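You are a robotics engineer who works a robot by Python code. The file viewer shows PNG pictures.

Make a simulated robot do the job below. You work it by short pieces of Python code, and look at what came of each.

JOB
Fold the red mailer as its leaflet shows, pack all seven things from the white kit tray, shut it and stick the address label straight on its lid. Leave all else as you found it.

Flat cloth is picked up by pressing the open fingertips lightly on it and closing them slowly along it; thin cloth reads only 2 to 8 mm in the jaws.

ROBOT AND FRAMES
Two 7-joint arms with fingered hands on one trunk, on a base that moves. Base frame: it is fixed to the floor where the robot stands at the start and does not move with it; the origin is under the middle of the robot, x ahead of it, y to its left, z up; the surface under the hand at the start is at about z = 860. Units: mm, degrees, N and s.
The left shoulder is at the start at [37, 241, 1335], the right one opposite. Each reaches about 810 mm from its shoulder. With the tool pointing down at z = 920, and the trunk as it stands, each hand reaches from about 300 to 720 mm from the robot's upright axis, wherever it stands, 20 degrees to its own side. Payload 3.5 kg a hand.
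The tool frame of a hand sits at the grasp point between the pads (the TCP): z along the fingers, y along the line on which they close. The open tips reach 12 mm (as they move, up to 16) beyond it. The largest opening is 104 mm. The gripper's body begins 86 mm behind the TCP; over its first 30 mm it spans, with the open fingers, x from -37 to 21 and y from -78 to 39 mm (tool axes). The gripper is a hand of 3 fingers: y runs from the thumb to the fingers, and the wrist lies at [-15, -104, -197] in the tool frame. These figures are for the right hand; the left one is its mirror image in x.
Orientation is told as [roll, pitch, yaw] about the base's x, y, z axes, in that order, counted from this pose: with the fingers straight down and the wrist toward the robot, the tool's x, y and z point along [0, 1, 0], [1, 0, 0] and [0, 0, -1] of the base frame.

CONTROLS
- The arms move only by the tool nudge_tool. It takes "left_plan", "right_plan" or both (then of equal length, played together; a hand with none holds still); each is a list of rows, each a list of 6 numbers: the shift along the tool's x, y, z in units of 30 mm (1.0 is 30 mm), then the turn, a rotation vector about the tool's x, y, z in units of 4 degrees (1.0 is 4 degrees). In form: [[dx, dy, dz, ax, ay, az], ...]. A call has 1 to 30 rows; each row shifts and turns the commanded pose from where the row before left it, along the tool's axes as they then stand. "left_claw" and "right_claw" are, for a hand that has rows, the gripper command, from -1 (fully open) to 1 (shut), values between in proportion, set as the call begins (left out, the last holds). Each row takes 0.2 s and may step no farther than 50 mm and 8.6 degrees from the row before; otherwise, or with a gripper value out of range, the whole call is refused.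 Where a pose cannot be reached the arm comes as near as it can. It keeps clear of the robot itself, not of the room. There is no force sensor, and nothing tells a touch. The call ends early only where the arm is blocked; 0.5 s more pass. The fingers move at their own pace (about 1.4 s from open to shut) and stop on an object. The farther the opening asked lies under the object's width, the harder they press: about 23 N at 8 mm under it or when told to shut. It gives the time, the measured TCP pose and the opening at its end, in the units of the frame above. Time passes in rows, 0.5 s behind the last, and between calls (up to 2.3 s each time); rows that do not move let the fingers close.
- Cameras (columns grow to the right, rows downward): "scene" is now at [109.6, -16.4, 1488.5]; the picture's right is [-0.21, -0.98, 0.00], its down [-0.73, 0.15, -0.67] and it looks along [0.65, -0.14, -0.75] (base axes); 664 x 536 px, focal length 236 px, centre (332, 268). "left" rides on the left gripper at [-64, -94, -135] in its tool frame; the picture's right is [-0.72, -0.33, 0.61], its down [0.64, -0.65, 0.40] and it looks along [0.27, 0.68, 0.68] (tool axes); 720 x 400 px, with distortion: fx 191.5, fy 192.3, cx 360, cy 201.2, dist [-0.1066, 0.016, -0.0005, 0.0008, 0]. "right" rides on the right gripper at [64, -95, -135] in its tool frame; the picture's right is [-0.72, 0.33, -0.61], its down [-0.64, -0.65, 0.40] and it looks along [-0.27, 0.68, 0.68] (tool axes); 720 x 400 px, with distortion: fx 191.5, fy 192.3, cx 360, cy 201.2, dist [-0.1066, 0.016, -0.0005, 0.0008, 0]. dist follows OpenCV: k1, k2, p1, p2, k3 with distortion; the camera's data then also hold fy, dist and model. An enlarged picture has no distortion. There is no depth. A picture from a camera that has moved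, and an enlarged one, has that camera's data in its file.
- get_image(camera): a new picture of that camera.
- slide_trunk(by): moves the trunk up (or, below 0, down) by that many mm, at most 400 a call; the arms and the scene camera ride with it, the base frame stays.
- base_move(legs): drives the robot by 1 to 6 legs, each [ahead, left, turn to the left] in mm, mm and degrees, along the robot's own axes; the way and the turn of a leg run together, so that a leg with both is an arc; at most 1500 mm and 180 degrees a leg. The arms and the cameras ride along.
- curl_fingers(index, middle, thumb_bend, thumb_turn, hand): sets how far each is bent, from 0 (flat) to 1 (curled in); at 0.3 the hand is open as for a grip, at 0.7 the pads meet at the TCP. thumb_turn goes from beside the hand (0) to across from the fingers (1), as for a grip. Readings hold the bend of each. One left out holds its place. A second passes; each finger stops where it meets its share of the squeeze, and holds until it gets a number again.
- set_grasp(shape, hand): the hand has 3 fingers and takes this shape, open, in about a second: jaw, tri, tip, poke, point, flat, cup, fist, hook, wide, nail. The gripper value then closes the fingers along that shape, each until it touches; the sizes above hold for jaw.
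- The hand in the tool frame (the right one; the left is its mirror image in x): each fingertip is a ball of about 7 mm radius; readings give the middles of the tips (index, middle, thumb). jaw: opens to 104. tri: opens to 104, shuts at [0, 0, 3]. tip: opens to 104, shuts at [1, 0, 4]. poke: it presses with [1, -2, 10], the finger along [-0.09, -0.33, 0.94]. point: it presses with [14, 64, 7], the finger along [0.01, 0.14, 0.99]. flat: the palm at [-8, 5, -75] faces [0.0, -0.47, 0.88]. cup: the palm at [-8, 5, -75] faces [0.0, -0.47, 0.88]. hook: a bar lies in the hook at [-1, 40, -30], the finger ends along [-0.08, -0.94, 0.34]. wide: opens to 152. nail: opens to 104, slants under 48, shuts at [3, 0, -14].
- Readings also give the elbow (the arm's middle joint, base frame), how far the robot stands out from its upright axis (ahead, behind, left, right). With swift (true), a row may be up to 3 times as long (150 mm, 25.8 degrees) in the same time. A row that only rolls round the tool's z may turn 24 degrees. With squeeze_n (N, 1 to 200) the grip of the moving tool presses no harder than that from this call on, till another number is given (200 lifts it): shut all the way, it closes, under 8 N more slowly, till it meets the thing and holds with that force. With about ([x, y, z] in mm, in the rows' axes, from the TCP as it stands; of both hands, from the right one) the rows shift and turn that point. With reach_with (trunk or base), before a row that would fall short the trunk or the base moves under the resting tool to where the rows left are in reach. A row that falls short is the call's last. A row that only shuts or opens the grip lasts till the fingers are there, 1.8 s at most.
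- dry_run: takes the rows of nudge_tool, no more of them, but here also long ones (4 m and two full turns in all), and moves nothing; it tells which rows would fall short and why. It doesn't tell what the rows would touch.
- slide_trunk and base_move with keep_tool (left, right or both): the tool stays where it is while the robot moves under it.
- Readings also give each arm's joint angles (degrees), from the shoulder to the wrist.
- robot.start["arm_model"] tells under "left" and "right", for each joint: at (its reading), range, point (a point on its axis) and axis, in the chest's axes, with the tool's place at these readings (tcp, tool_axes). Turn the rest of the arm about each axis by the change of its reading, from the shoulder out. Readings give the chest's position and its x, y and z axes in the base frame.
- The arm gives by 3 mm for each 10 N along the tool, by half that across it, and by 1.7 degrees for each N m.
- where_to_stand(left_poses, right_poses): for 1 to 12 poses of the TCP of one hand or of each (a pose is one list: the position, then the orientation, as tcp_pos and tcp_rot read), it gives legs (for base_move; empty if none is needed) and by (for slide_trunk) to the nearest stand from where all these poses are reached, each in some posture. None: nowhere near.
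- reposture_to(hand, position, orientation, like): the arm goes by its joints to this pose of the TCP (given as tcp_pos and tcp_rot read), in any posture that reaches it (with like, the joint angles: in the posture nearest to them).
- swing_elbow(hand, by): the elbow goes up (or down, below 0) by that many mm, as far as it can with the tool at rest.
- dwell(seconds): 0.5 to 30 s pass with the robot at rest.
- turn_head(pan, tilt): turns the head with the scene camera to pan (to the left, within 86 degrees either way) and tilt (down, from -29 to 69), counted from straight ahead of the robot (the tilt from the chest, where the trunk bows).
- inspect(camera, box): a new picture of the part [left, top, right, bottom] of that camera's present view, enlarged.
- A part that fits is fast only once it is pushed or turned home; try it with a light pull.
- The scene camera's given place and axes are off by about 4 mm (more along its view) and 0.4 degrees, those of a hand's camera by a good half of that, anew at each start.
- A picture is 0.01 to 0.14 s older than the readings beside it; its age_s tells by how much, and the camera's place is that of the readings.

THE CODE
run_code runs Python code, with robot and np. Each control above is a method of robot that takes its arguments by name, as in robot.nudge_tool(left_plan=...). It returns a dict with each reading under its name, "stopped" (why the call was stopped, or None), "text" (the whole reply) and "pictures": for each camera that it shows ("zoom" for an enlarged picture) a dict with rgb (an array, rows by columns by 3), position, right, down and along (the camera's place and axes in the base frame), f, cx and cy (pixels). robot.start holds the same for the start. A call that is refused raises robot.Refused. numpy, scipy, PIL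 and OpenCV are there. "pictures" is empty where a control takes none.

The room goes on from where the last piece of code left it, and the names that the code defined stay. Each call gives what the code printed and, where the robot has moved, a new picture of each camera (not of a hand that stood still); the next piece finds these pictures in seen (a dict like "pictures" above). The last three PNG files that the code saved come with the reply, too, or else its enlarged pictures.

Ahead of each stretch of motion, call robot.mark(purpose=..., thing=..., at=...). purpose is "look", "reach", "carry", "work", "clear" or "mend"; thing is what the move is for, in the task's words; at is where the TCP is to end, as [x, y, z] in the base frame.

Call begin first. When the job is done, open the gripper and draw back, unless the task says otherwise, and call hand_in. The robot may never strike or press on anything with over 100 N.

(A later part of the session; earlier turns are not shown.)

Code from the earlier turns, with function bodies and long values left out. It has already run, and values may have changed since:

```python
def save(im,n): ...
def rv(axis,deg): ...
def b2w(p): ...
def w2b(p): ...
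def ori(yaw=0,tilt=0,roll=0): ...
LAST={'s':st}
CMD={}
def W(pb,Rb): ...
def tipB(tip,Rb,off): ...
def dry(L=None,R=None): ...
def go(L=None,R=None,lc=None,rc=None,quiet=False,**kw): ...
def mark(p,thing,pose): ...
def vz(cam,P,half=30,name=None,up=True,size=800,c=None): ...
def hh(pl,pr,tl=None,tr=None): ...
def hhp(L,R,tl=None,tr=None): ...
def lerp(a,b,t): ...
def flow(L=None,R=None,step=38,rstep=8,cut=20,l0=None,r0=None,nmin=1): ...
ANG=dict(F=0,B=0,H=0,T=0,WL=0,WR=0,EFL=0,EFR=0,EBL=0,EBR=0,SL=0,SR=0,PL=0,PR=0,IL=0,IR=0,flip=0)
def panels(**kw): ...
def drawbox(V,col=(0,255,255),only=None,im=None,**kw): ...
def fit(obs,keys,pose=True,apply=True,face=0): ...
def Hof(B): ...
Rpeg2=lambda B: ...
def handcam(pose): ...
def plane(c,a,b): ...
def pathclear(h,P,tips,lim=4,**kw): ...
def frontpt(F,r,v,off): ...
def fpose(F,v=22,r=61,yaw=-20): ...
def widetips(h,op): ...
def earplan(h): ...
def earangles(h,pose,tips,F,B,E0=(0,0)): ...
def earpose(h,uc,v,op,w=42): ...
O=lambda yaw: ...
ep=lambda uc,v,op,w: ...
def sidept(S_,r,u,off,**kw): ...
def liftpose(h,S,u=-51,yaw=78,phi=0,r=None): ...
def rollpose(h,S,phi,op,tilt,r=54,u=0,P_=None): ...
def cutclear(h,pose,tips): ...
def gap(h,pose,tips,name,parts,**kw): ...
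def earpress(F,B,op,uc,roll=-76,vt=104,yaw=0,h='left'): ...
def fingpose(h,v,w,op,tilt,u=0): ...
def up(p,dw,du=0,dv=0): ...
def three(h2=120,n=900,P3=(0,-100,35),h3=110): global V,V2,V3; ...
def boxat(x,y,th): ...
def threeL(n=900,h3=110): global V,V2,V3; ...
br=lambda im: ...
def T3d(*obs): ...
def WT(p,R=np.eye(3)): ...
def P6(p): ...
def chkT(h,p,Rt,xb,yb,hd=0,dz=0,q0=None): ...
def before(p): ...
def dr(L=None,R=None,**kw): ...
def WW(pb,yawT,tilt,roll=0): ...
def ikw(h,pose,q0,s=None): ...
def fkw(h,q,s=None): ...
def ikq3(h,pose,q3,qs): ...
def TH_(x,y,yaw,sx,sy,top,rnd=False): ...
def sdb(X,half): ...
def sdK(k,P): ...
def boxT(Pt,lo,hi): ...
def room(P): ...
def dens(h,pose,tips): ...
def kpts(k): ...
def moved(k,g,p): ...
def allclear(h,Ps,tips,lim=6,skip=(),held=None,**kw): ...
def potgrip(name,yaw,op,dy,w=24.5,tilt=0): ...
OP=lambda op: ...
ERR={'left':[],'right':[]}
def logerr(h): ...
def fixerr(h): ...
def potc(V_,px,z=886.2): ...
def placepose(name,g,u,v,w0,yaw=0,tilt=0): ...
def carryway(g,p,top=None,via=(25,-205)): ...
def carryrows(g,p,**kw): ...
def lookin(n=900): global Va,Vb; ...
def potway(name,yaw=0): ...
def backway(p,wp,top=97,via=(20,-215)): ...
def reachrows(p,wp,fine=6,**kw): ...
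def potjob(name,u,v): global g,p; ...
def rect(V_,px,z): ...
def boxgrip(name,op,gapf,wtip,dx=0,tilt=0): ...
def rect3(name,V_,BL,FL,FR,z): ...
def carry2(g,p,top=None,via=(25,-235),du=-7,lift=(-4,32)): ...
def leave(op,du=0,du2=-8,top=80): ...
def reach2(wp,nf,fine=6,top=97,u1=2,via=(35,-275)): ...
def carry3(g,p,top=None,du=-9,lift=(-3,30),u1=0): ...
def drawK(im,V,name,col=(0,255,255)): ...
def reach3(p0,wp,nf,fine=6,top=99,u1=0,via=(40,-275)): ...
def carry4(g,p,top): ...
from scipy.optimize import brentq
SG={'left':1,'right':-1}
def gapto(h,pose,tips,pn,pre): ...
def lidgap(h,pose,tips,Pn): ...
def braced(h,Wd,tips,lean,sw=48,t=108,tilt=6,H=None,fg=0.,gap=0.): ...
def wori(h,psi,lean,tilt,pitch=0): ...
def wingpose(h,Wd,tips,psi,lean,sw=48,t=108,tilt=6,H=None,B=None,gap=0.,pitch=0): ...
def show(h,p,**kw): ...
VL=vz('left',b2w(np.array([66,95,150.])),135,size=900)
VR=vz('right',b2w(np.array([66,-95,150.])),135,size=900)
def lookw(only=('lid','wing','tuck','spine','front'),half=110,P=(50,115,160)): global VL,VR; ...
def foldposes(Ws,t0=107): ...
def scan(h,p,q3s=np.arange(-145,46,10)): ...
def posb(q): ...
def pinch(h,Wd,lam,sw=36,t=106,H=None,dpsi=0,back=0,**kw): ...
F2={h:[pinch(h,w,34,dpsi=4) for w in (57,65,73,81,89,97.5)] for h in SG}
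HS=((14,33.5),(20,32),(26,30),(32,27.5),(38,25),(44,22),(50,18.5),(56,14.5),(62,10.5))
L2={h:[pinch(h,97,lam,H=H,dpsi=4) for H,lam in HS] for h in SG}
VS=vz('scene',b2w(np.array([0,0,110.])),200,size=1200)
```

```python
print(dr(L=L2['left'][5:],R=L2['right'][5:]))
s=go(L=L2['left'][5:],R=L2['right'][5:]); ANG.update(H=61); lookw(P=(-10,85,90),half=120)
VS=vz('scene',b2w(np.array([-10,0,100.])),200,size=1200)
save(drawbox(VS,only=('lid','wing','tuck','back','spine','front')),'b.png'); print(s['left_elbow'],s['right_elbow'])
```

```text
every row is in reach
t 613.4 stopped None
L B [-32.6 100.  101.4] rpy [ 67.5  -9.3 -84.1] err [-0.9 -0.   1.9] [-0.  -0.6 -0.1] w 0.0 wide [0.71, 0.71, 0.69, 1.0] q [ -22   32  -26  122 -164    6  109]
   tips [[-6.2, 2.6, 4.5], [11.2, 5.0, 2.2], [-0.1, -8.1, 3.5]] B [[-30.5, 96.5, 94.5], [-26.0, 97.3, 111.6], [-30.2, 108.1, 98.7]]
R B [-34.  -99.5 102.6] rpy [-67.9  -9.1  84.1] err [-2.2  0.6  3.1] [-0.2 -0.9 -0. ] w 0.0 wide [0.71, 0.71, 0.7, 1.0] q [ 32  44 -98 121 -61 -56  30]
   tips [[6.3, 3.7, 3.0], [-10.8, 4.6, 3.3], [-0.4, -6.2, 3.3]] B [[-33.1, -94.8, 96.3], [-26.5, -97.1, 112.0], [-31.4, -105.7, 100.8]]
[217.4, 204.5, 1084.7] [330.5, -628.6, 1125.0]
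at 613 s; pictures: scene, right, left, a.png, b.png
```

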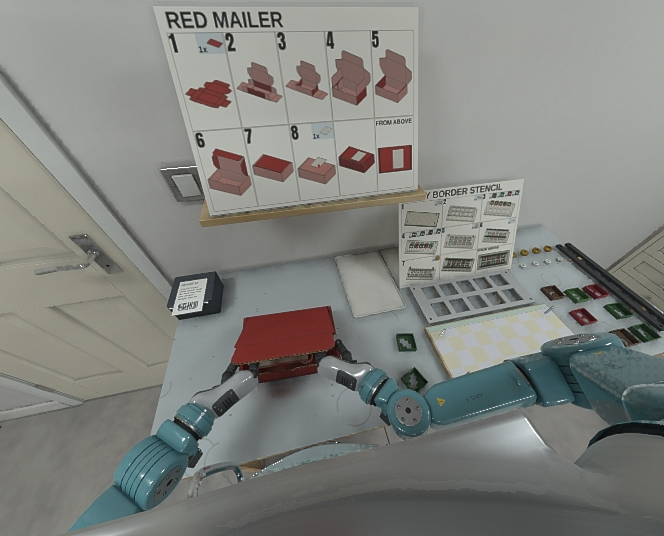

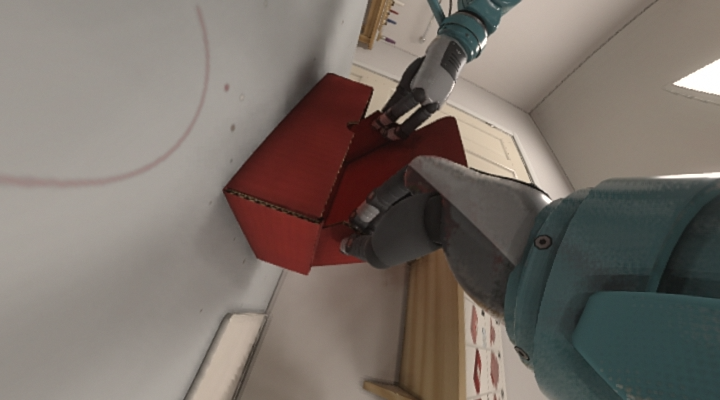

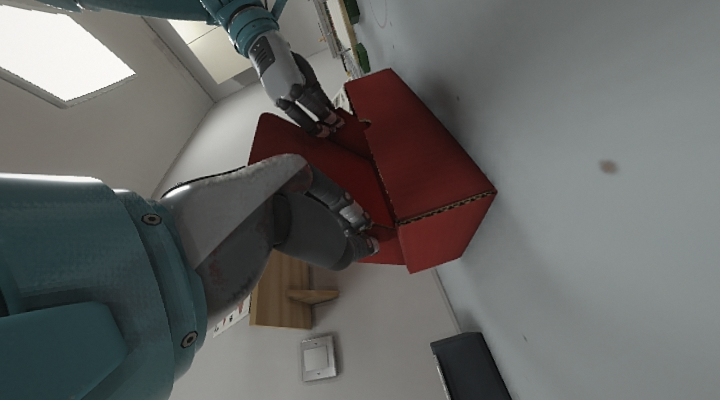

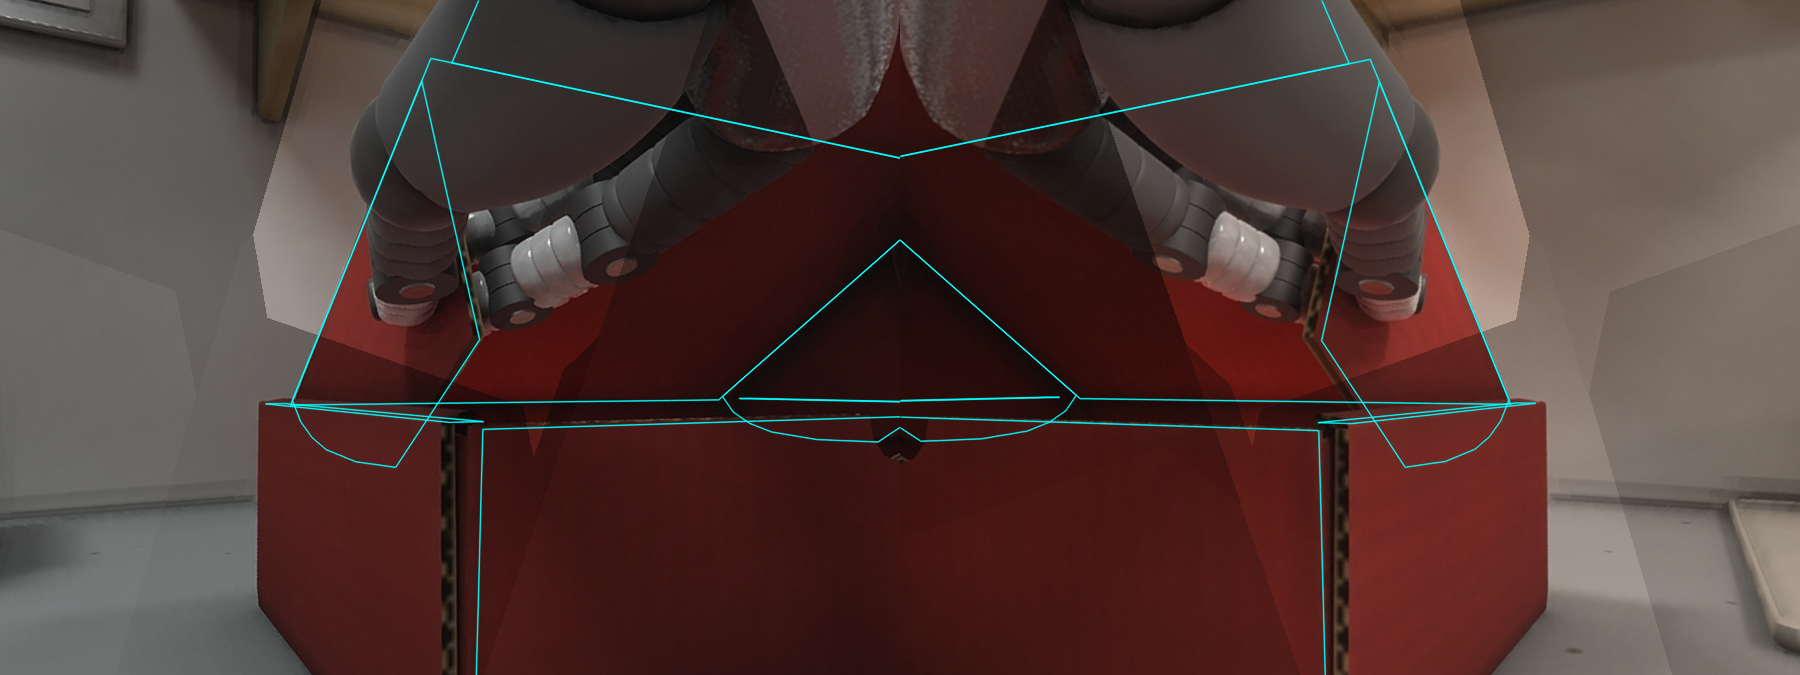

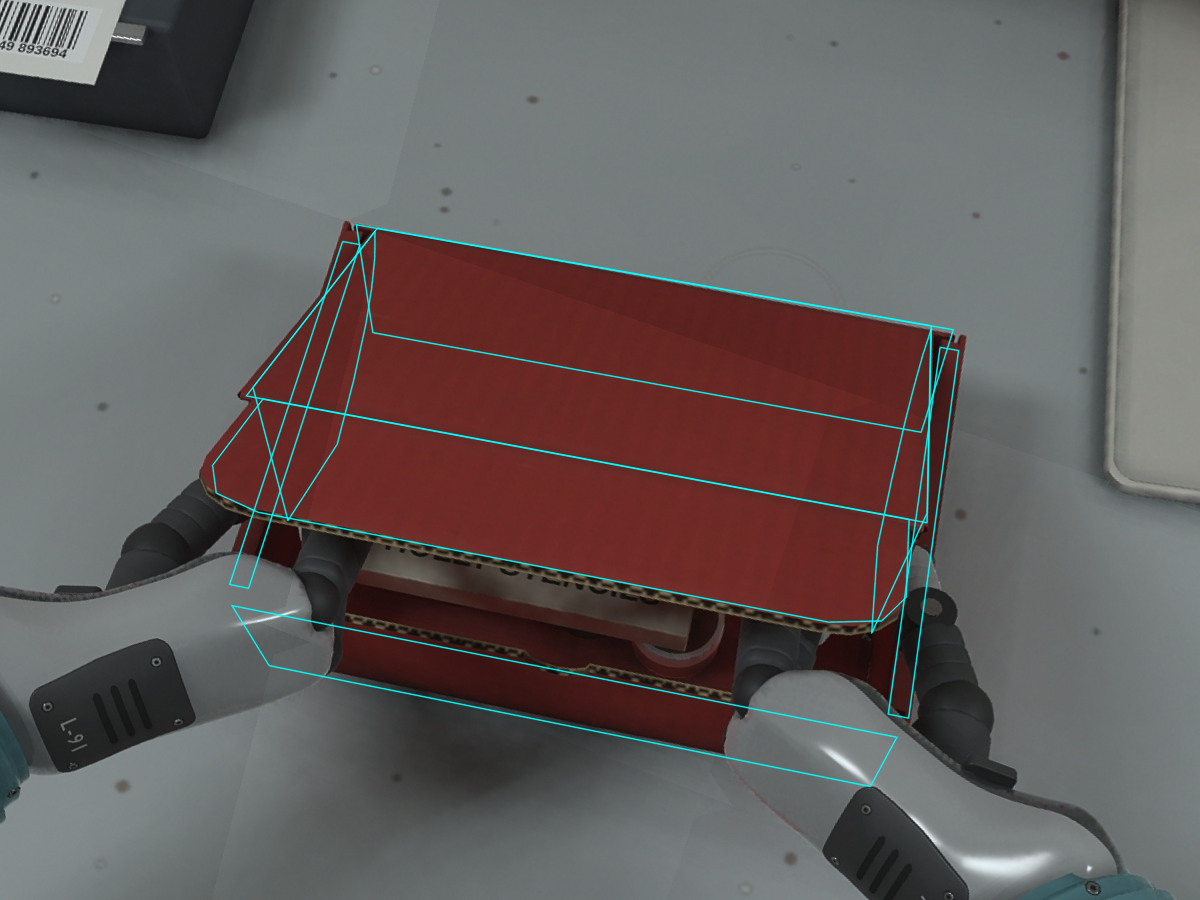

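```python
s=robot.dwell(seconds=11); LAST['s']=s
mark('clear',"the lid's two wings",CMD['right'])
s=go(L=[CMD['left']],R=[CMD['right']],lc=OP(24),rc=OP(24))
ANG.update(WL=88.5,WR=88.5)
lookw(P=(-10,85,100),half=120)
VS=vz('scene',b2w(np.array([-10,0,100.])),200,size=1200)
save(drawbox(VS,only=('lid','wing','tuck','back','spine','front')),'b.png')
```

```text
t 626.0 stopped None
L B [-31.3 100.3  99.2] rpy [ 67.2  -9.4 -83.8] err [ 0.5  0.3 -0.3] [-0.2 -0.3  0.1] w 26.0 wide [0.62, 0.61, 0.59, 1.0] q [ -22   32  -26  122 -163    7  109]
   tips [[-5.8, 17.7, 3.2], [10.9, 19.0, 4.3], [0.2, -21.2, 2.0]] B [[-28.6, 82.0, 95.6], [-21.3, 83.9, 110.6], [-31.6, 121.2, 95.2]]
R B [ -32.5 -100.5   98.5] rpy [-67.1  -9.   83.8] err [-0.8 -0.4 -1. ] [-0.2 -0.1 -0.2] w 25.8 wide [0.61, 0.61, 0.6, 1.0] q [ 32  44 -98 121 -60 -56  30]
   tips [[7.8, 18.7, 4.6], [-10.4, 18.4, 4.0], [-0.5, -20.9, 3.0]] B [[-29.1, -80.8, 92.6], [-23.0, -84.5, 109.3], [-31.8, -121.2, 94.5]]
at 626 s; pictures: scene, right, left, a.png, b.png
```

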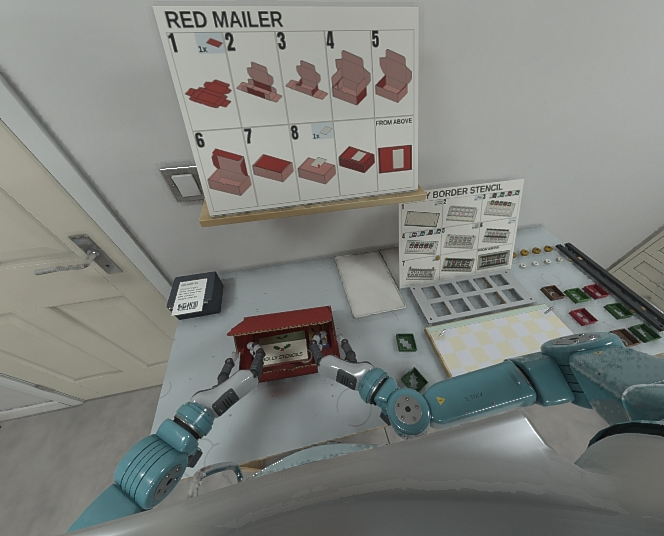

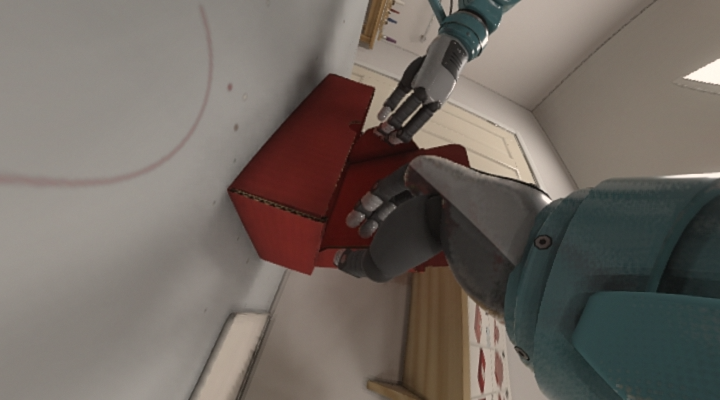

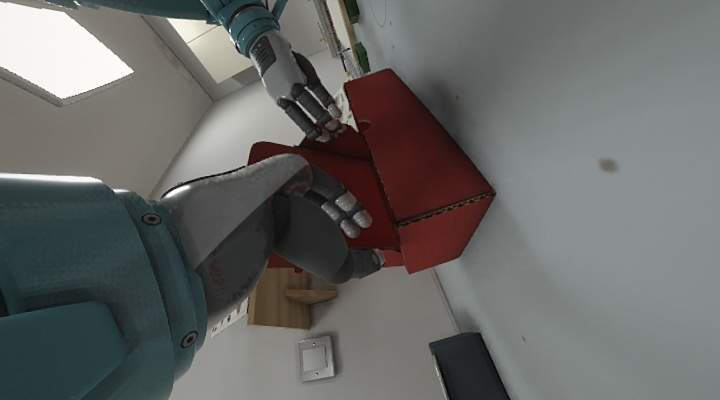

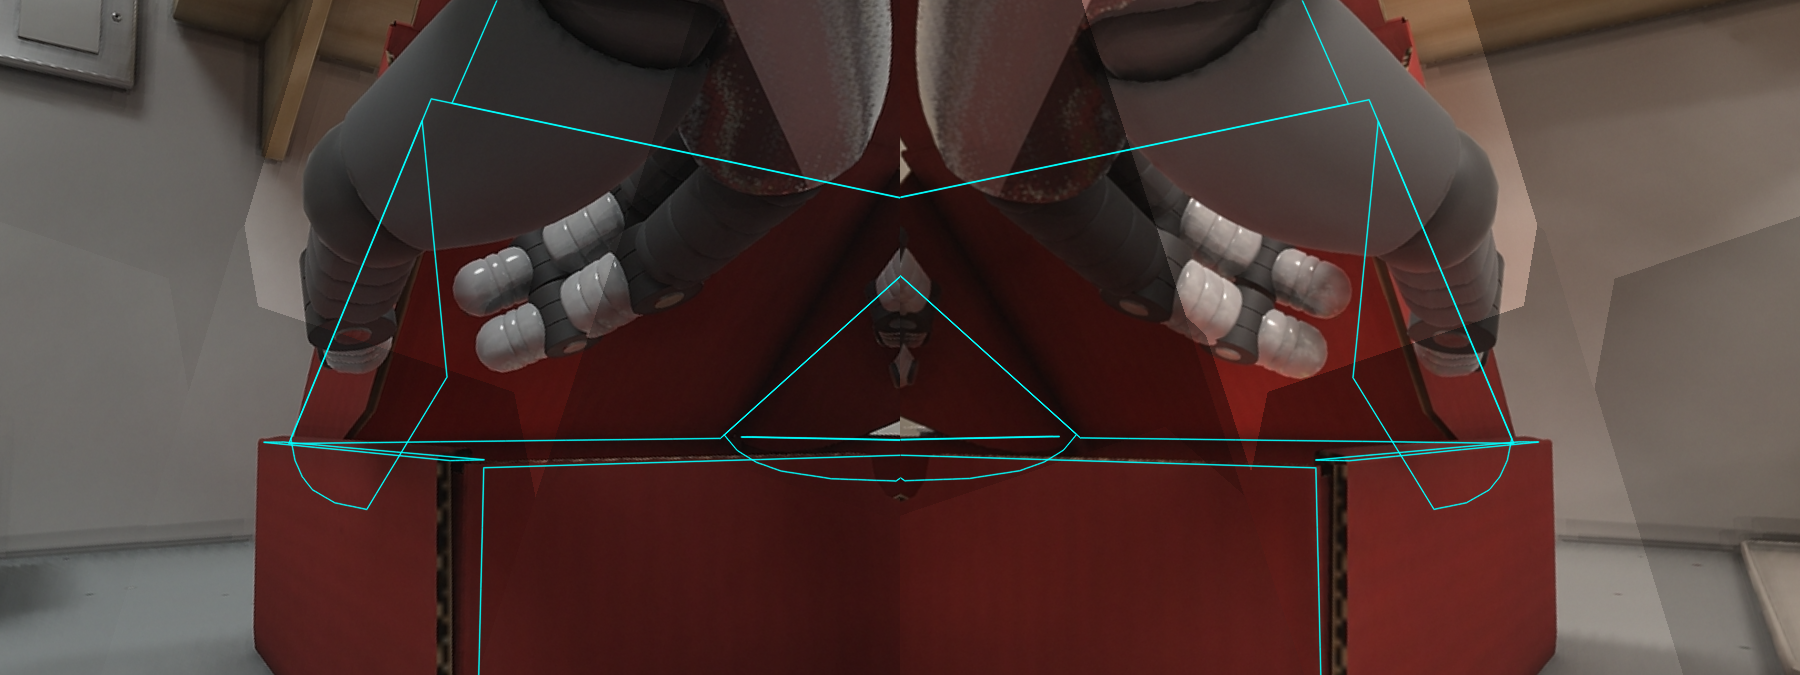

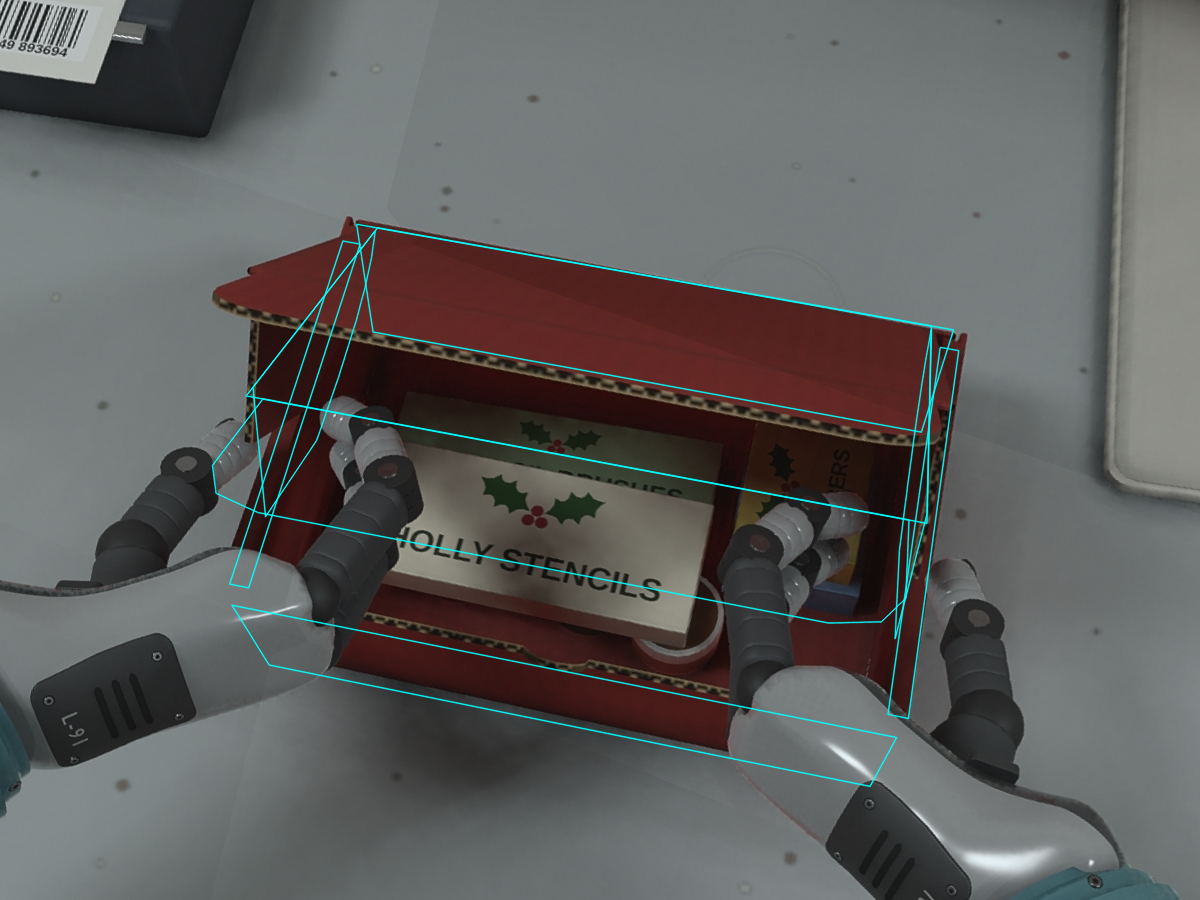

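```python
ANG.update(H=44,WL=85,WR=85)
obs=[(VS,'lid',(144,104.6),(249,271)),(VL,'lid',(144,104.6),(391,27)),(VR,'lid',(144,-104.6),(503,21)),
(VS,'outerL',(71,75.3),(348,219)),(VS,'outerR',(71,75.3),(964,335)),
(VL,'outerL',(71,75.3,-1.5),(260,440)),(VR,'outerR',(71,75.3,-1.5),(650,440)),(VL,'outerL',(0,75.3,-1.5),(255,646)),(VR,'outerR',(0,75.3,-1.5),(656,646)),
(VL,'outerL',(71,-75.3),(441,453)),(VR,'outerR',(71,-75.3),(442,454)),
(VL,'wingL',(59.5,62),(374,410)),(VR,'wingR',(59.5,62),(526,412)),(VS,'wingL',(59.5,117.5),(252,441)),(VS,'wingR',(59.5,117.5),(917,579))]
fit(obs,['B','H','WL','WR'])
save(np.hstack([drawbox(VL,only=('lid','wing','tuck','spine','front','outer')),drawbox(VR,only=('lid','wing','tuck','spine','front','outer'))]),'a.png')
save(drawbox(VS,only=('lid','wing','tuck','back','spine','front')),'b.png')
```

```text
shift [ 3.3 -0.2 -0.8] {'B': 90.2, 'H': 39.4, 'WL': 88.7, 'WR': 87.8} res [1.2 0.7 0.9 1.4 0.1 1.5 1.1 1.4 1.6 0.6 0.9 0.7 0.6 1.2 0.5]
at 626 s; pictures: a.png, b.png
```

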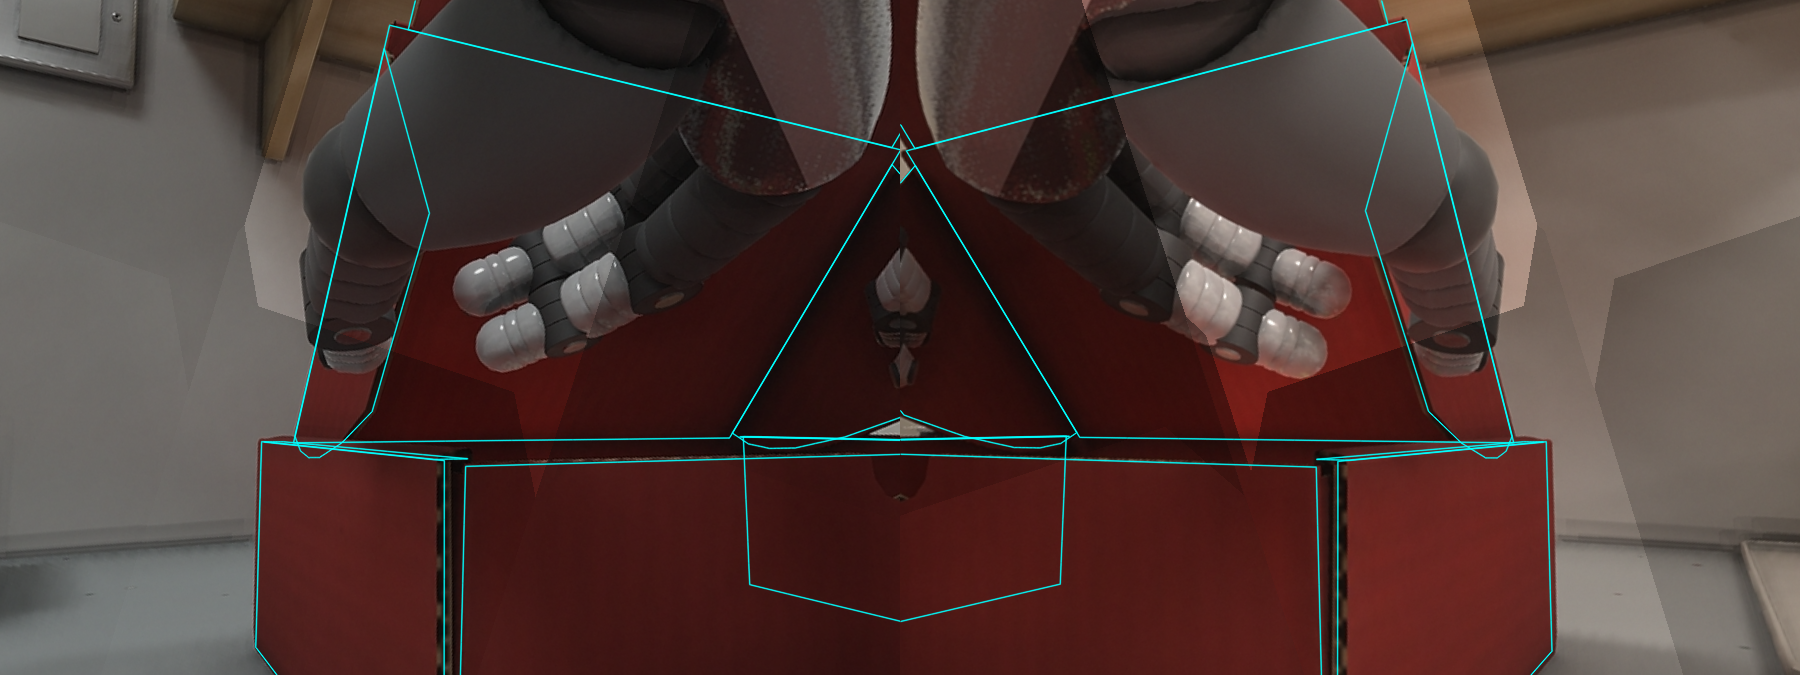

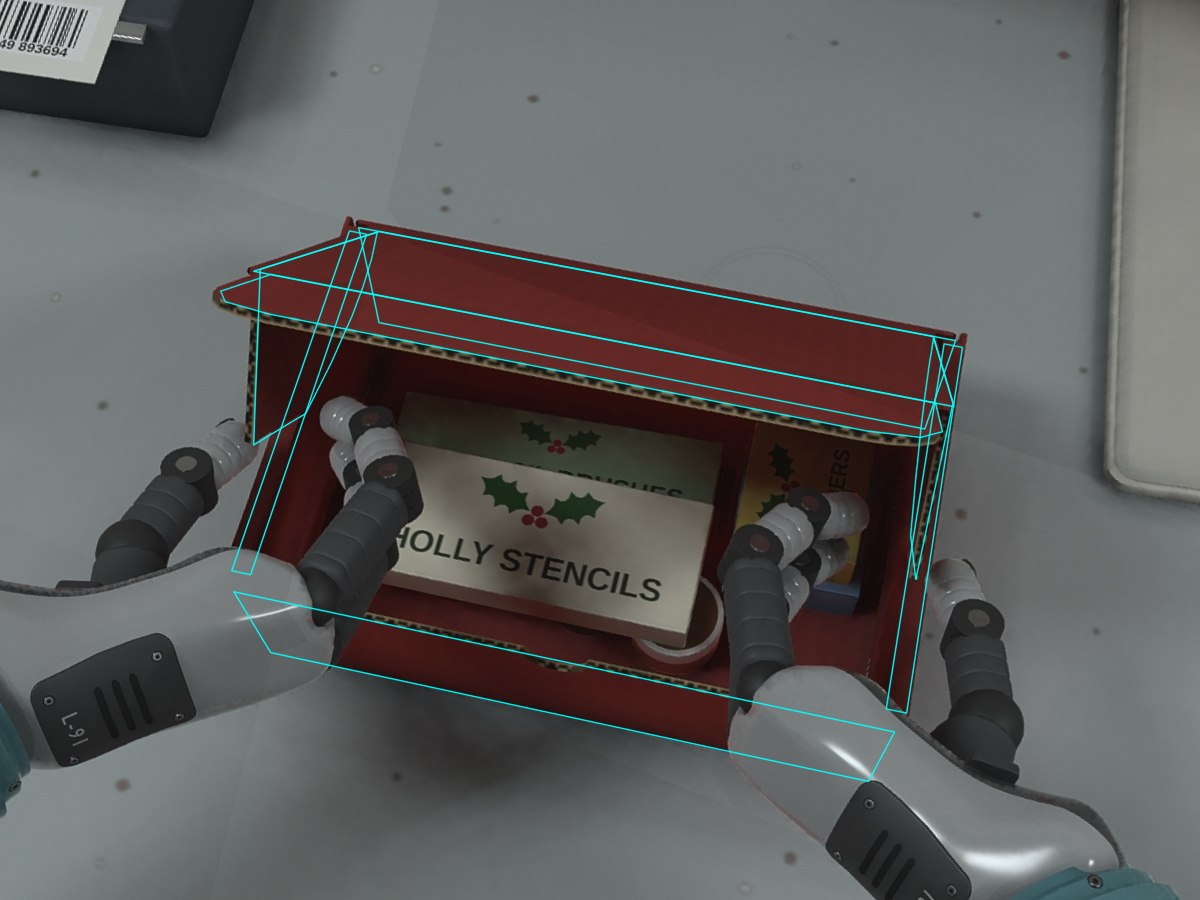

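```python
ANG.update(B=89.3,H=40.3)
def alpha(): return 180-ANG['B']-ANG['H']
def Hof(a): return 180-ANG['B']-a
TL=widetips('left',44); OPR=62; TR=widetips('right',OPR)
def stoppose(gap,heading=93,w=54,v=4,lean=-2):
    Rb=rv([0,1,0],-lean)@ori(-heading,0); f=lambda u:W(np.array([u,v,w+4.]),Rb)
    Pn=panels(); u=brentq(lambda u:gapto('left',f(u),TL,Pn['back'],('thumb','index','middle'))[0]-gap,87,110); p=f(u)
    print('stop u',round(u,1),[ (q,round(gapto('left',p,TL,Pn['back'],(q,))[0],1)) for q in ('thumb','index','middle')]); return p
for hd in (90,93,96,99): STOP=stoppose(1.0,hd)
YAW=24; RTH=7.6
def tuckpose(a,T,tau,st=62.5,nu=None,v=0,yaw=None,extra=0):
    "thumb ball on the flap: at its outer corner pushing nu below level (or on the face, if that comes first)"
    (o,d,ax,n),_=panels(H=Hof(a),T=T)['tuck']; C=o+st*d+v*ax-1.5*n
    face=np.degrees(np.arctan2(-n[2],n[0])); nu=face if nu is None else min(nu,face)
    nn=np.array([np.cos(np.radians(nu)),0,-np.sin(np.radians(nu))])
    Rb=rv([0,1,0],-tau)@ori(YAW if yaw is None else yaw,0)
    return tipB(C-(RTH+extra)*nn,Rb,TR[2])
PATH=[(alpha(),0,2,90),(46,10,9,83),(42,16,17,75),(39,24,24,68),(37.5,36,30,62),(36.5,48,35,57),(35.5,60,39,53),(34,72,42,50),(32,84,44,48),(29,93,44,48),(26,97,42,48)]
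for a,T,tau,nu in PATH:
    p=tuckpose(a,T,tau,nu=nu,st=np.interp(T,[72,97],[62.5,58.5]))
    print(a,T,w2b(p[0]+p[1]@TR[2]).round(0),allclear('right',[p],TR,lim=10,H=Hof(a),T=T),hh(STOP,p,TL,TR))
```

```text
stop u 91.9 [('thumb', 6.6), ('index', 1.0), ('middle', 19.0)]
stop u 94.0 [('thumb', 10.6), ('index', 1.0), ('middle', 19.0)]
stop u 96.1 [('thumb', 14.5), ('index', 1.0), ('middle', 18.9)]
stop u 98.2 [('thumb', 18.2), ('index', 1.0), ('middle', 18.8)]
50.400000000000006 0 [-56.   0. 238.] {'tuck:thumbtip': (-1.0, 0)} (65.3, 'cam', 'indextip')
46 10 [-76.  -0. 220.] {'tuck:thumbtip': (-1.0, 0)} (71.4, 'cam', 'index')
42 16 [-90.  -0. 203.] {'tuck:thumbtip': (-1.0, 0)} (80.0, 'cam', 'index')
39 24 [-100.   -0.  186.] {'tuck:thumbtip': (-1.0, 0)} (88.2, 'cam', 'index')
37.5 36 [-106.   -0.  168.] {'tuck:thumbtip': (-1.0, 0)} (94.1, 'cam', 'index')
36.5 48 [-107.   -0.  152.] {'tuck:thumbtip': (-1.0, 0)} (97.8, 'cam', 'index')
35.5 60 [-105.    0.  136.] {'tuck:thumbtip': (-1.0, 0)} (99.3, 'cam', 'index')
34 72 [-100.   -0.  120.] {'lid:indextip': (5.7, 0), 'tuck:thumbtip': (-1.0, 0)} (99.3, 'cam', 'index')
32 84 [-92.   0. 105.] {'lid:indextip': (-2.5, 0), 'tuck:thumbtip': (-1.0, 0)} (97.5, 'cam', 'index')
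29 93 [-85.  -0.  91.] {'lid:indextip': (-3.8, 0), 'tuck:thumbtip': (-1.0, 0)} (96.8, 'cam', 'index')
26 97 [-82.  -0.  81.] {'front:thumbtip': (3.1, 0), 'lid:indextip': (-5.4, 0), 'tuck:thumbtip': (-1.0, 0)} (97.8, 'cam', 'index')
at 626 s; pictures: none, as the robot has not moved
```

```python
for hd in (84,86,88): STOP=stoppose(1.0,hd)
STOP=stoppose(1.0,85)
OPR=70; TR=widetips('right',OPR)
PATH=[(alpha(),0,2,90),(46,10,9,83),(42,16,17,75),(39,24,24,68),(37.5,36,30,62),(36.5,48,35,57),(35.5,60,39,53),(34,72,42,50),(32,85,44,48),(29,96,44,48),(26,101,42,48)]
TK=[tuckpose(a,T,tau,nu=nu,st=np.interp(T,[72,101],[62.5,58])) for a,T,tau,nu in PATH]
print([allclear('right',[p],TR,lim=10,H=Hof(a),T=T) for p,(a,T,_,_) in list(zip(TK,PATH))[-3:]])
HOV=up(TK[0],9)
c=CMD['left']; o1=up(c,4,du=-40)
wl=[o1,(b2w(np.array([-72,172,135.])),lerp(c,STOP,.3)[1]),(b2w(np.array([25,200,135.])),lerp(c,STOP,.75)[1]),(b2w(np.array([104,135,118.])),STOP[1]),up(STOP,38,du=9,dv=12),up(STOP,6,du=3),STOP]
c=CMD['right']; o1=up(c,4,du=-40)
wr=[o1,(b2w(np.array([-84,-170,150.])),lerp(c,HOV,.25)[1]),(b2w(np.array([-50,-160,262.])),lerp(c,HOV,.75)[1]),up(HOV,22,dv=-25),HOV]
La,Ra=flow(L=wl,R=wr,step=32,rstep=8,cut=24)
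T26={h:np.array(LAST['s'][h+'_fingertips']) for h in SG}
print(len(La),[w2b(p[0]).round(0).tolist() for p in La]); print([w2b(p[0]).round(0).tolist() for p in Ra])
print(allclear('left',La[:2],T26['left'],lim=10),allclear('left',La[2:],TL,lim=10)); print(allclear('right',Ra[:2],T26['right'],lim=10),allclear('right',Ra[2:],TR,lim=10)); print(hhp(La,Ra,TL,TR))
t=dry(L=La,R=Ra+TK)
```

```text
stop u 90.0 [('thumb', 1.0), ('index', 3.4), ('middle', 20.7)]
stop u 89.0 [('thumb', 1.3), ('index', 1.0), ('middle', 18.7)]
stop u 90.5 [('thumb', 3.9), ('index', 1.0), ('middle', 19.0)]
stop u 89.4 [('thumb', 1.0), ('index', 2.1), ('middle', 19.6)]
[{'lid:indextip': (4.4, 0), 'tuck:thumbtip': (-1.0, 0)}, {'lid:indextip': (3.4, 0), 'tuck:thumbtip': (-1.0, 0)}, {'front:thumbtip': (1.3, 0), 'lid:indextip': (1.9, 0), 'tuck:thumbtip': (-1.0, 0)}]
16 [[-67.0, 102.0, 103.0], [-75.0, 126.0, 115.0], [-73.0, 153.0, 127.0], [-63.0, 172.0, 134.0], [-41.0, 181.0, 135.0], [-17.0, 188.0, 135.0], [7.0, 194.0, 135.0], [33.0, 191.0, 133.0], [58.0, 173.0, 128.0], [81.0, 154.0, 123.0], [100.0, 130.0, 117.0], [102.0, 100.0, 112.0], [101.0, 70.0, 106.0], [100.0, 40.0, 100.0], [97.0, 13.0, 86.0], [89.0, 4.0, 58.0]]
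[[-62.0, -101.0, 103.0], [-77.0, -120.0, 117.0], [-80.0, -144.0, 133.0], [-82.0, -163.0, 150.0], [-78.0, -168.0, 168.0], [-73.0, -167.0, 188.0], [-67.0, -165.0, 207.0], [-61.0, -163.0, 227.0], [-55.0, -161.0, 246.0], [-47.0, -146.0, 262.0], [-41.0, -118.0, 265.0], [-35.0, -90.0, 267.0], [-29.0, -62.0, 270.0], [-23.0, -34.0, 272.0], [-18.0, -6.0, 269.0], [-17.0, 17.0, 252.0]]
{} {'shelf:wrist': (-3.2, 11), 'back:thumbtip': (1.0, 13), 'lid:thumbtip': (1.2, 13)}
{} {'tuck:thumbtip': (8.0, 13)}
(36.8, 'wrist', 'index', 15)
right hand would fall short: row 5, 6, 7, 8, 9, 10, 11, 12, 13, 14, 15 (row 5: joint 4 at its end (1 is at the shoulder); short by 20.0 mm and 7.0 degrees; the last pose is in reach with the trunk moved by 50.0 mm; with reach_with the robot looks for a place from which the rows are in reach)
left fingertips at the last pose, as now bent (base frame): [[697.0, -233.0, 916.0], [714.0, -235.0, 915.0], [706.0, -194.0, 918.0]]
right fingertips at the last pose, as now bent (base frame): [[583.0, -168.0, 975.0], [586.0, -185.0, 980.0], [554.0, -187.0, 954.0]]
at 626 s; pictures: scene
```

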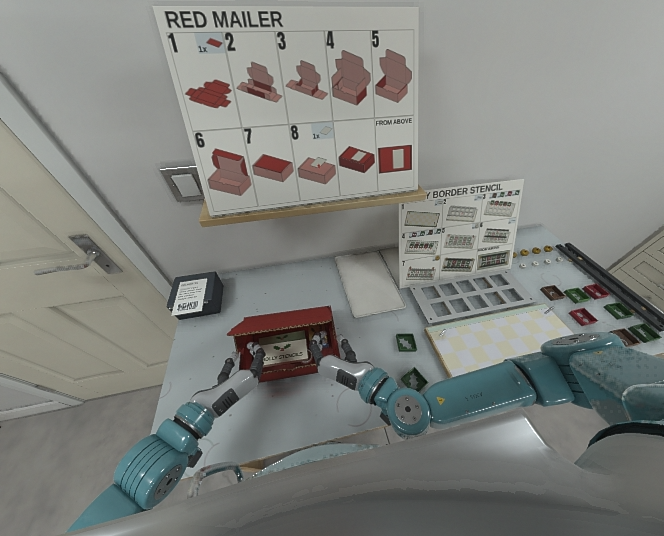

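```python
STOP=stoppose(1.0,85.5)
c=CMD['left']; o1=up(c,4,du=-40)
wl=[o1,(b2w(np.array([-70,170,118.])),lerp(c,STOP,.3)[1]),(b2w(np.array([30,185,88.])),lerp(c,STOP,.8)[1]),(b2w(np.array([108,160,70.])),STOP[1]),up(STOP,6,du=16,dv=45),up(STOP,1,du=7,dv=3),STOP]
c=CMD['right']; o1=up(c,4,du=-40)
wr=[o1,(b2w(np.array([-72,-172,122.])),lerp(c,HOV,.25)[1]),(b2w(np.array([-15,-185,175.])),lerp(c,HOV,.7)[1]),(b2w(np.array([-5,-135,262.])),lerp(c,HOV,.92)[1]),up(HOV,18,dv=-25),HOV]
La,Ra=flow(L=wl,R=wr,step=31,rstep=8,cut=24)
print(len(La),[w2b(p[0]).round(0).tolist() for p in La]); print([w2b(p[0]).round(0).tolist() for p in Ra])
print(allclear('left',La[:2],T26['left'],lim=14),allclear('left',La[2:-1],TL,lim=14)); print(allclear('right',Ra[:2],T26['right'],lim=14),allclear('right',Ra[2:],TR,lim=14)); print(hhp(La,Ra,TL,TR))
print('with early opening',allclear('left',La[:3],TL,lim=14),allclear('right',Ra[:3],TR,lim=14))
t=dry(L=La,R=Ra+TK)
```

```text
stop u 89.1 [('thumb', 1.0), ('index', 1.4), ('middle', 19.0)]
17 [[-64.0, 101.0, 102.0], [-74.0, 122.0, 108.0], [-72.0, 147.0, 113.0], [-64.0, 165.0, 115.0], [-48.0, 173.0, 111.0], [-27.0, 176.0, 105.0], [-6.0, 180.0, 99.0], [15.0, 182.0, 92.0], [41.0, 181.0, 85.0], [68.0, 173.0, 79.0], [94.0, 164.0, 73.0], [107.0, 140.0, 69.0], [107.0, 112.0, 67.0], [106.0, 84.0, 66.0], [105.0, 56.0, 64.0], [101.0, 28.0, 61.0], [89.0, 4.0, 58.0]]
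[[-63.0, -102.0, 103.0], [-73.0, -126.0, 110.0], [-72.0, -152.0, 117.0], [-67.0, -168.0, 125.0], [-57.0, -175.0, 136.0], [-46.0, -178.0, 146.0], [-34.0, -181.0, 157.0], [-23.0, -182.0, 170.0], [-14.0, -176.0, 189.0], [-10.0, -162.0, 215.0], [-7.0, -147.0, 241.0], [-6.0, -126.0, 260.0], [-9.0, -97.0, 264.0], [-12.0, -67.0, 266.0], [-14.0, -38.0, 268.0], [-17.0, -8.0, 267.0], [-17.0, 17.0, 252.0]]
{'wingL:middletip': (10.2, 1)} {'wingL:middletip': (9.7, 0), 'outerL:index': (13.6, 7), 'spineL:index': (13.6, 7), 'back:index': (12.2, 8), 'outerL:indextip': (10.5, 8), 'back:thumbtip': (12.6, 13), 'lid:thumbtip': (12.9, 13)}
{'wingR:middletip': (8.7, 1)} {'wingR:middletip': (5.1, 0), 'wingR:indextip': (12.9, 1), 'tuck:thumbtip': (8.0, 14)}
(37.2, 'wrist', 'index', 16)
with early opening {'wingL:middletip': (9.7, 2)} {'wingR:middletip': (5.1, 2)}
right hand would fall short: row 7, 8, 9, 10, 11, 12, 15, 16, 17 (row 7: joint 4 at its end (1 is at the shoulder); short by 15.0 mm and 7.0 degrees; the last pose is in reach with the trunk moved by 50.0 mm; with reach_with the robot looks for a place from which the rows are in reach)
left fingertips at the last pose, as now bent (base frame): [[697.0, -233.0, 916.0], [714.0, -235.0, 915.0], [706.0, -194.0, 918.0]]
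right fingertips at the last pose, as now bent (base frame): [[583.0, -168.0, 975.0], [586.0, -185.0, 980.0], [554.0, -186.0, 953.0]]
at 626 s; pictures: scene
```

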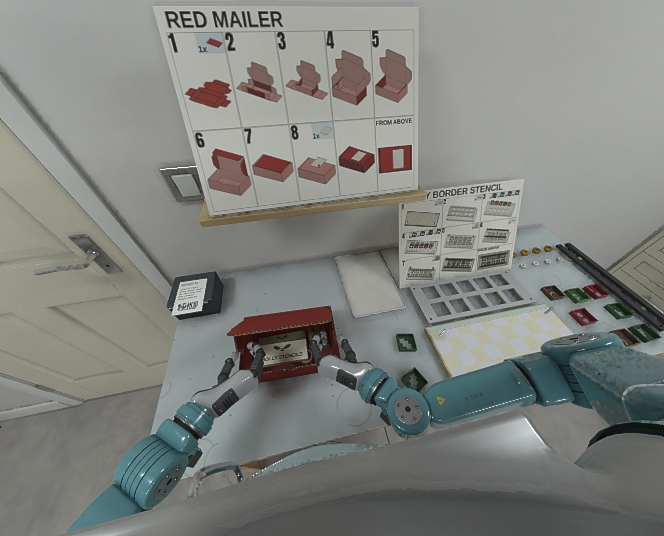

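```python
q=np.array(LAST['s']['right_joint angles'])
for i,p in enumerate(Ra+TK):
    r=ikw('right',p,q); q=r[0]; print(i+1,q.round(0),round(r[1],1),round(r[2],1))
for yaw in (24,40,55,70):
    p=up(tuckpose(alpha(),0,4,nu=90,yaw=yaw),9); print(yaw,[(int(q[0]),int(q[2]),int(q[3]),int(q[5])) for q in scan('right',p,np.arange(-145,-40,20))])
```

```text
1 [  29.   44. -100.  124.  -63.  -58.   29.] 0.0 0.0
2 [ 28.  49. -99. 130. -60. -61.  31.] 0.0 0.0
3 [ 28.  53. -97. 135. -55. -62.  35.] 0.0 0.0
4 [ 29.  56. -95. 139. -48. -63.  37.] 0.0 0.0
5 [ 32.  57. -92. 142. -38. -65.  39.] 0.0 0.0
6 [ 35.  57. -88. 144. -26. -68.  41.] 0.3 0.0
7 [ 42.  57. -87. 144. -15. -70.  44.] 5.3 0.2
8 [ 49.  57. -86. 144.  -2. -72.  49.] 6.0 0.3
9 [ 57.  55. -84. 144.  12. -75.  53.] 4.5 0.5
10 [ 65.  52. -83. 144.  23. -81.  57.] 3.2 0.6
11 [ 69.  48. -78. 143.  33. -86.  60.] 0.0 0.0
12 [ 72.  42. -75. 141.  40. -90.  64.] 0.0 0.0
13 [ 73.  35. -75. 138.  41. -94.  67.] 0.0 0.0
14 [ 73.  28. -76. 134.  41. -97.  70.] 0.0 0.0
15 [ 74.  22. -76. 130.  41. -99.  73.] 0.0 0.0
16 [  74.   16.  -77.  126.   40. -100.   75.] 0.0 0.0
17 [ 73.  12. -79. 121.  37. -99.  76.] 0.0 0.0
18 [ 72.  12. -80. 121.  36. -98.  76.] 0.0 0.0
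19 [  71.   11.  -87.  127.   25. -103.   81.] 0.0 0.0
20 [  70.    8.  -96.  130.   13. -108.   85.] 0.0 0.0
21 [  69.    5. -105.  130.    3. -112.   89.] 0.0 0.0
22 [  64.    3. -110.  129.   -9. -115.   86.] 0.0 0.0
23 [  58.    4. -113.  126.  -21. -115.   83.] 0.0 0.0
24 [  57.    3. -117.  122.  -26. -115.   84.] 0.0 0.0
25 [  56.    2. -120.  118.  -30. -114.   86.] 0.0 0.0
26 [  56.    2. -122.  114.  -32. -112.   88.] 0.0 0.0
27 [  55.    3. -123.  111.  -32. -110.   90.] 0.0 0.0
28 [  55.    4. -122.  110.  -30. -107.   92.] 0.0 0.0
24 [(128, -125, 122, -54), (103, -105, 122, -78), (79, -85, 122, -96), (54, -65, 122, -109), (27, -45, 122, -112)]
40 [(126, -125, 122, -45), (102, -105, 122, -67), (80, -85, 122, -84), (57, -65, 122, -99), (32, -45, 122, -109)]
55 [(149, -145, 121, -17), (124, -125, 121, -36), (102, -105, 121, -56), (80, -85, 121, -74), (59, -65, 121, -90), (36, -45, 121, -105)]
70 [(144, -144, 119, -13), (123, -125, 119, -26), (102, -105, 119, -47), (81, -85, 119, -65), (60, -65, 119, -83), (39, -45, 119, -102)]
at 626 s; pictures: none, as the robot has not moved
```

```python
PATH=[(alpha(),0,2,90,44),(46,10,9,83,43),(42,16,17,75,41),(39,24,24,68,38),(37.5,36,30,62,35),(36.5,48,35,57,32),(35.5,60,39,53,29),(34,72,42,50,27),(32,85,44,48,26),(29,96,44,48,25),(26,101,42,48,25)]
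TK=[tuckpose(a,T,tau,nu=nu,yaw=yw,st=np.interp(T,[72,101],[62.5,58])) for a,T,tau,nu,yw in PATH]
HOV=up(TK[0],9)
c=CMD['right']; o1=up(c,4,du=-42)
wr=[o1,(b2w(np.array([-72,-176,112.])),lerp(c,HOV,.2)[1]),(b2w(np.array([25,-195,140.])),lerp(c,HOV,.72)[1]),(b2w(np.array([20,-150,255.])),lerp(c,HOV,.97)[1]),up(HOV,16,dv=-28,du=4),HOV]
La,Ra=flow(L=wl,R=wr,step=32,rstep=8,cut=24)
print([w2b(p[0]).round(0).tolist() for p in Ra])
print(allclear('left',La[:2],T26['left'],lim=14),allclear('left',La[:-1],TL,lim=14)); print(allclear('right',Ra[:2],T26['right'],lim=14),allclear('right',Ra,TR,lim=14)); print(hhp(La,Ra,TL,TR),[hh(STOP,p,TL,TR)[0] for p in TK])
print([allclear('right',[p],TR,lim=10,H=Hof(a),T=T) for p,(a,T,*_) in list(zip(TK,PATH))[-4:]])
t=dry(L=La,R=Ra+TK)
```

```text
[[-64.0, -102.0, 103.0], [-74.0, -128.0, 107.0], [-72.0, -159.0, 110.0], [-59.0, -177.0, 115.0], [-40.0, -182.0, 121.0], [-21.0, -186.0, 127.0], [-1.0, -190.0, 133.0], [17.0, -192.0, 142.0], [24.0, -184.0, 167.0], [23.0, -173.0, 196.0], [21.0, -162.0, 225.0], [18.0, -146.0, 250.0], [11.0, -117.0, 258.0], [3.0, -87.0, 260.0], [-5.0, -58.0, 263.0], [-13.0, -28.0, 265.0], [-21.0, 2.0, 265.0], [-25.0, 30.0, 252.0]]
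{'wingL:middletip': (10.5, 1)} {'wingL:middletip': (7.7, 2), 'outerL:index': (10.7, 10), 'spineL:index': (10.6, 10), 'outerL:indextip': (13.6, 11), 'back:thumbtip': (12.4, 16), 'lid:thumbtip': (12.7, 16)}
{'wingR:middletip': (11.7, 1)} {'wingR:middletip': (8.1, 2), 'wingR:index': (13.8, 3), 'tuck:thumbtip': (8.0, 17)}
(31.9, 'cam', 'indextip', 17) [25.4, 29.6, 37.7, 45.6, 51.4, 55.3, 57.2, 58.0, 57.3, 57.9, 60.8]
[{'lid:indextip': (8.2, 0), 'tuck:thumbtip': (-1.0, 0)}, {'lid:indextip': (3.0, 0), 'tuck:thumbtip': (-1.0, 0)}, {'lid:indextip': (2.7, 0), 'tuck:thumbtip': (-1.0, 0)}, {'front:thumbtip': (1.3, 0), 'lid:indextip': (1.2, 0), 'tuck:thumbtip': (-1.0, 0)}]
right hand would fall short: row 21, 22, 23, 24, 25, 26, 27 (row 21: the arm would meet the robot's body; short by 13.0 mm and 6.0 degrees; the last pose is in reach with the trunk moved by 50.0 mm; with reach_with the robot looks for a place from which the rows are in reach)
left fingertips at the last pose, as now bent (base frame): [[697.0, -233.0, 916.0], [714.0, -235.0, 916.0], [706.0, -195.0, 918.0]]
right fingertips at the last pose, as now bent (base frame): [[583.0, -167.0, 975.0], [586.0, -184.0, 980.0], [554.0, -186.0, 954.0]]
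at 626 s; pictures: scene
```

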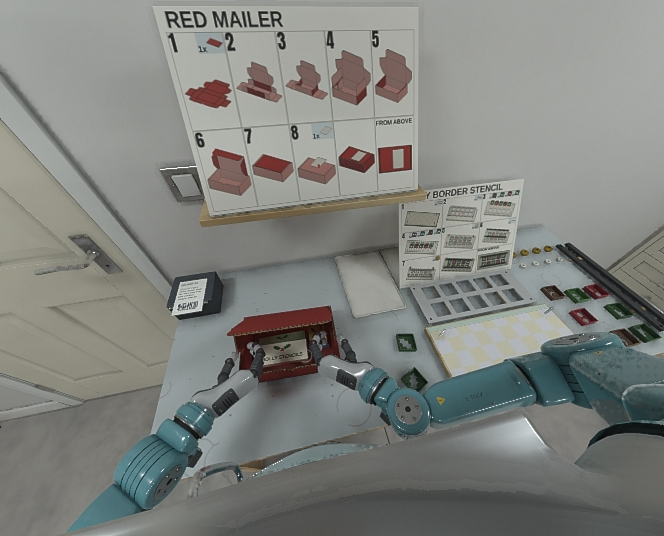

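```python
def mkTK(yaws,taus,v):
    base=[(alpha(),0,90),(46,10,83),(42,16,75),(39,24,68),(37.5,36,62),(36.5,48,57),(35.5,60,53),(34,72,50),(32,85,48),(29,96,48),(26,101,48)]
    return base,[tuckpose(a,T,tau,nu=nu,yaw=yw,v=v,st=np.interp(T,[72,101],[62.5,58])) for (a,T,nu),yw,tau in zip(base,yaws,taus)]
for OPR,yaws,v in ((90,[55]*6+[52,48,44,40,38],-12),(104,[60]*7+[56,52,48,46],-12),(104,[65]*7+[60,54,49,46],-12)):
    TR=widetips('right',OPR); base,TK=mkTK(yaws,[2,8,15,22,28,33,37,40,43,44,42],v)
    print(OPR,[hh(STOP,p,TL,TR)[0] for p in TK],[allclear('right',[p],TR,lim=12,H=Hof(a),T=T,skip=('tuck',)) for p,(a,T,_) in list(zip(TK,base))[-5:]])
    print(dr(L=La+[La[-1]]*(len(TK)-1),R=Ra[:-1]+TK)[:260])
```

```text
90 [18.2, 19.4, 26.2, 34.6, 41.4, 46.3, 47.8, 48.6, 48.2, 49.0, 52.0] [{}, {'lid:indextip': (2.9, 0)}, {'lid:indextip': (0.3, 0)}, {'front:thumbtip': (11.5, 0), 'lid:indextip': (4.6, 0)}, {'front:thumbtip': (1.3, 0), 'lid:indextip': (5.3, 0)}]
right hand would fall short: row 20, 21, 22, 23, 24, 25, 26, 27, 28 (row 20: the arm would meet the robot's body; short by 11.0 mm and 4.0 degrees; the last pose is in reach with the trunk moved by 50.0 mm; with reach_with the robot looks for a place from whic
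104 [10.6, 10.5, 18.6, 28.1, 35.7, 41.0, 44.6, 42.5, 40.3, 41.1, 43.9] [{}, {'lid:indextip': (3.1, 0)}, {'lid:indextip': (-2.5, 0), 'wingL:indextip': (11.4, 0)}, {'front:thumbtip': (11.5, 0), 'lid:indextip': (3.2, 0)}, {'front:thumbtip': (1.3, 0), 'lid:indextip': (4.7, 0)}]
right hand would fall short: row 20, 21, 22, 23, 24, 25, 26, 27, 28 (row 20: the arm would meet the robot's body; short by 7.0 mm and 3.0 degrees; the last pose is in reach with the trunk moved by 50.0 mm; with reach_with the robot looks for a place from which
104 [11.3, 14.8, 24.4, 34.6, 42.6, 48.2, 52.2, 47.8, 42.3, 41.7, 43.9] [{}, {'lid:middletip': (3.6, 0)}, {'lid:indextip': (-5.8, 0), 'wingL:indextip': (8.4, 0)}, {'front:thumbtip': (11.5, 0), 'lid:indextip': (1.7, 0)}, {'front:thumbtip': (1.3, 0), 'lid:indextip': (4.7, 0)}]
right hand would fall short: row 20, 21, 22, 23, 24, 25, 26, 27, 28 (row 20: the arm would meet the robot's body; short by 8.0 mm and 3.0 degrees; the last pose is in reach with the trunk moved by 50.0 mm; with reach_with the robot looks for a place from which
at 626 s; pictures: scene
```

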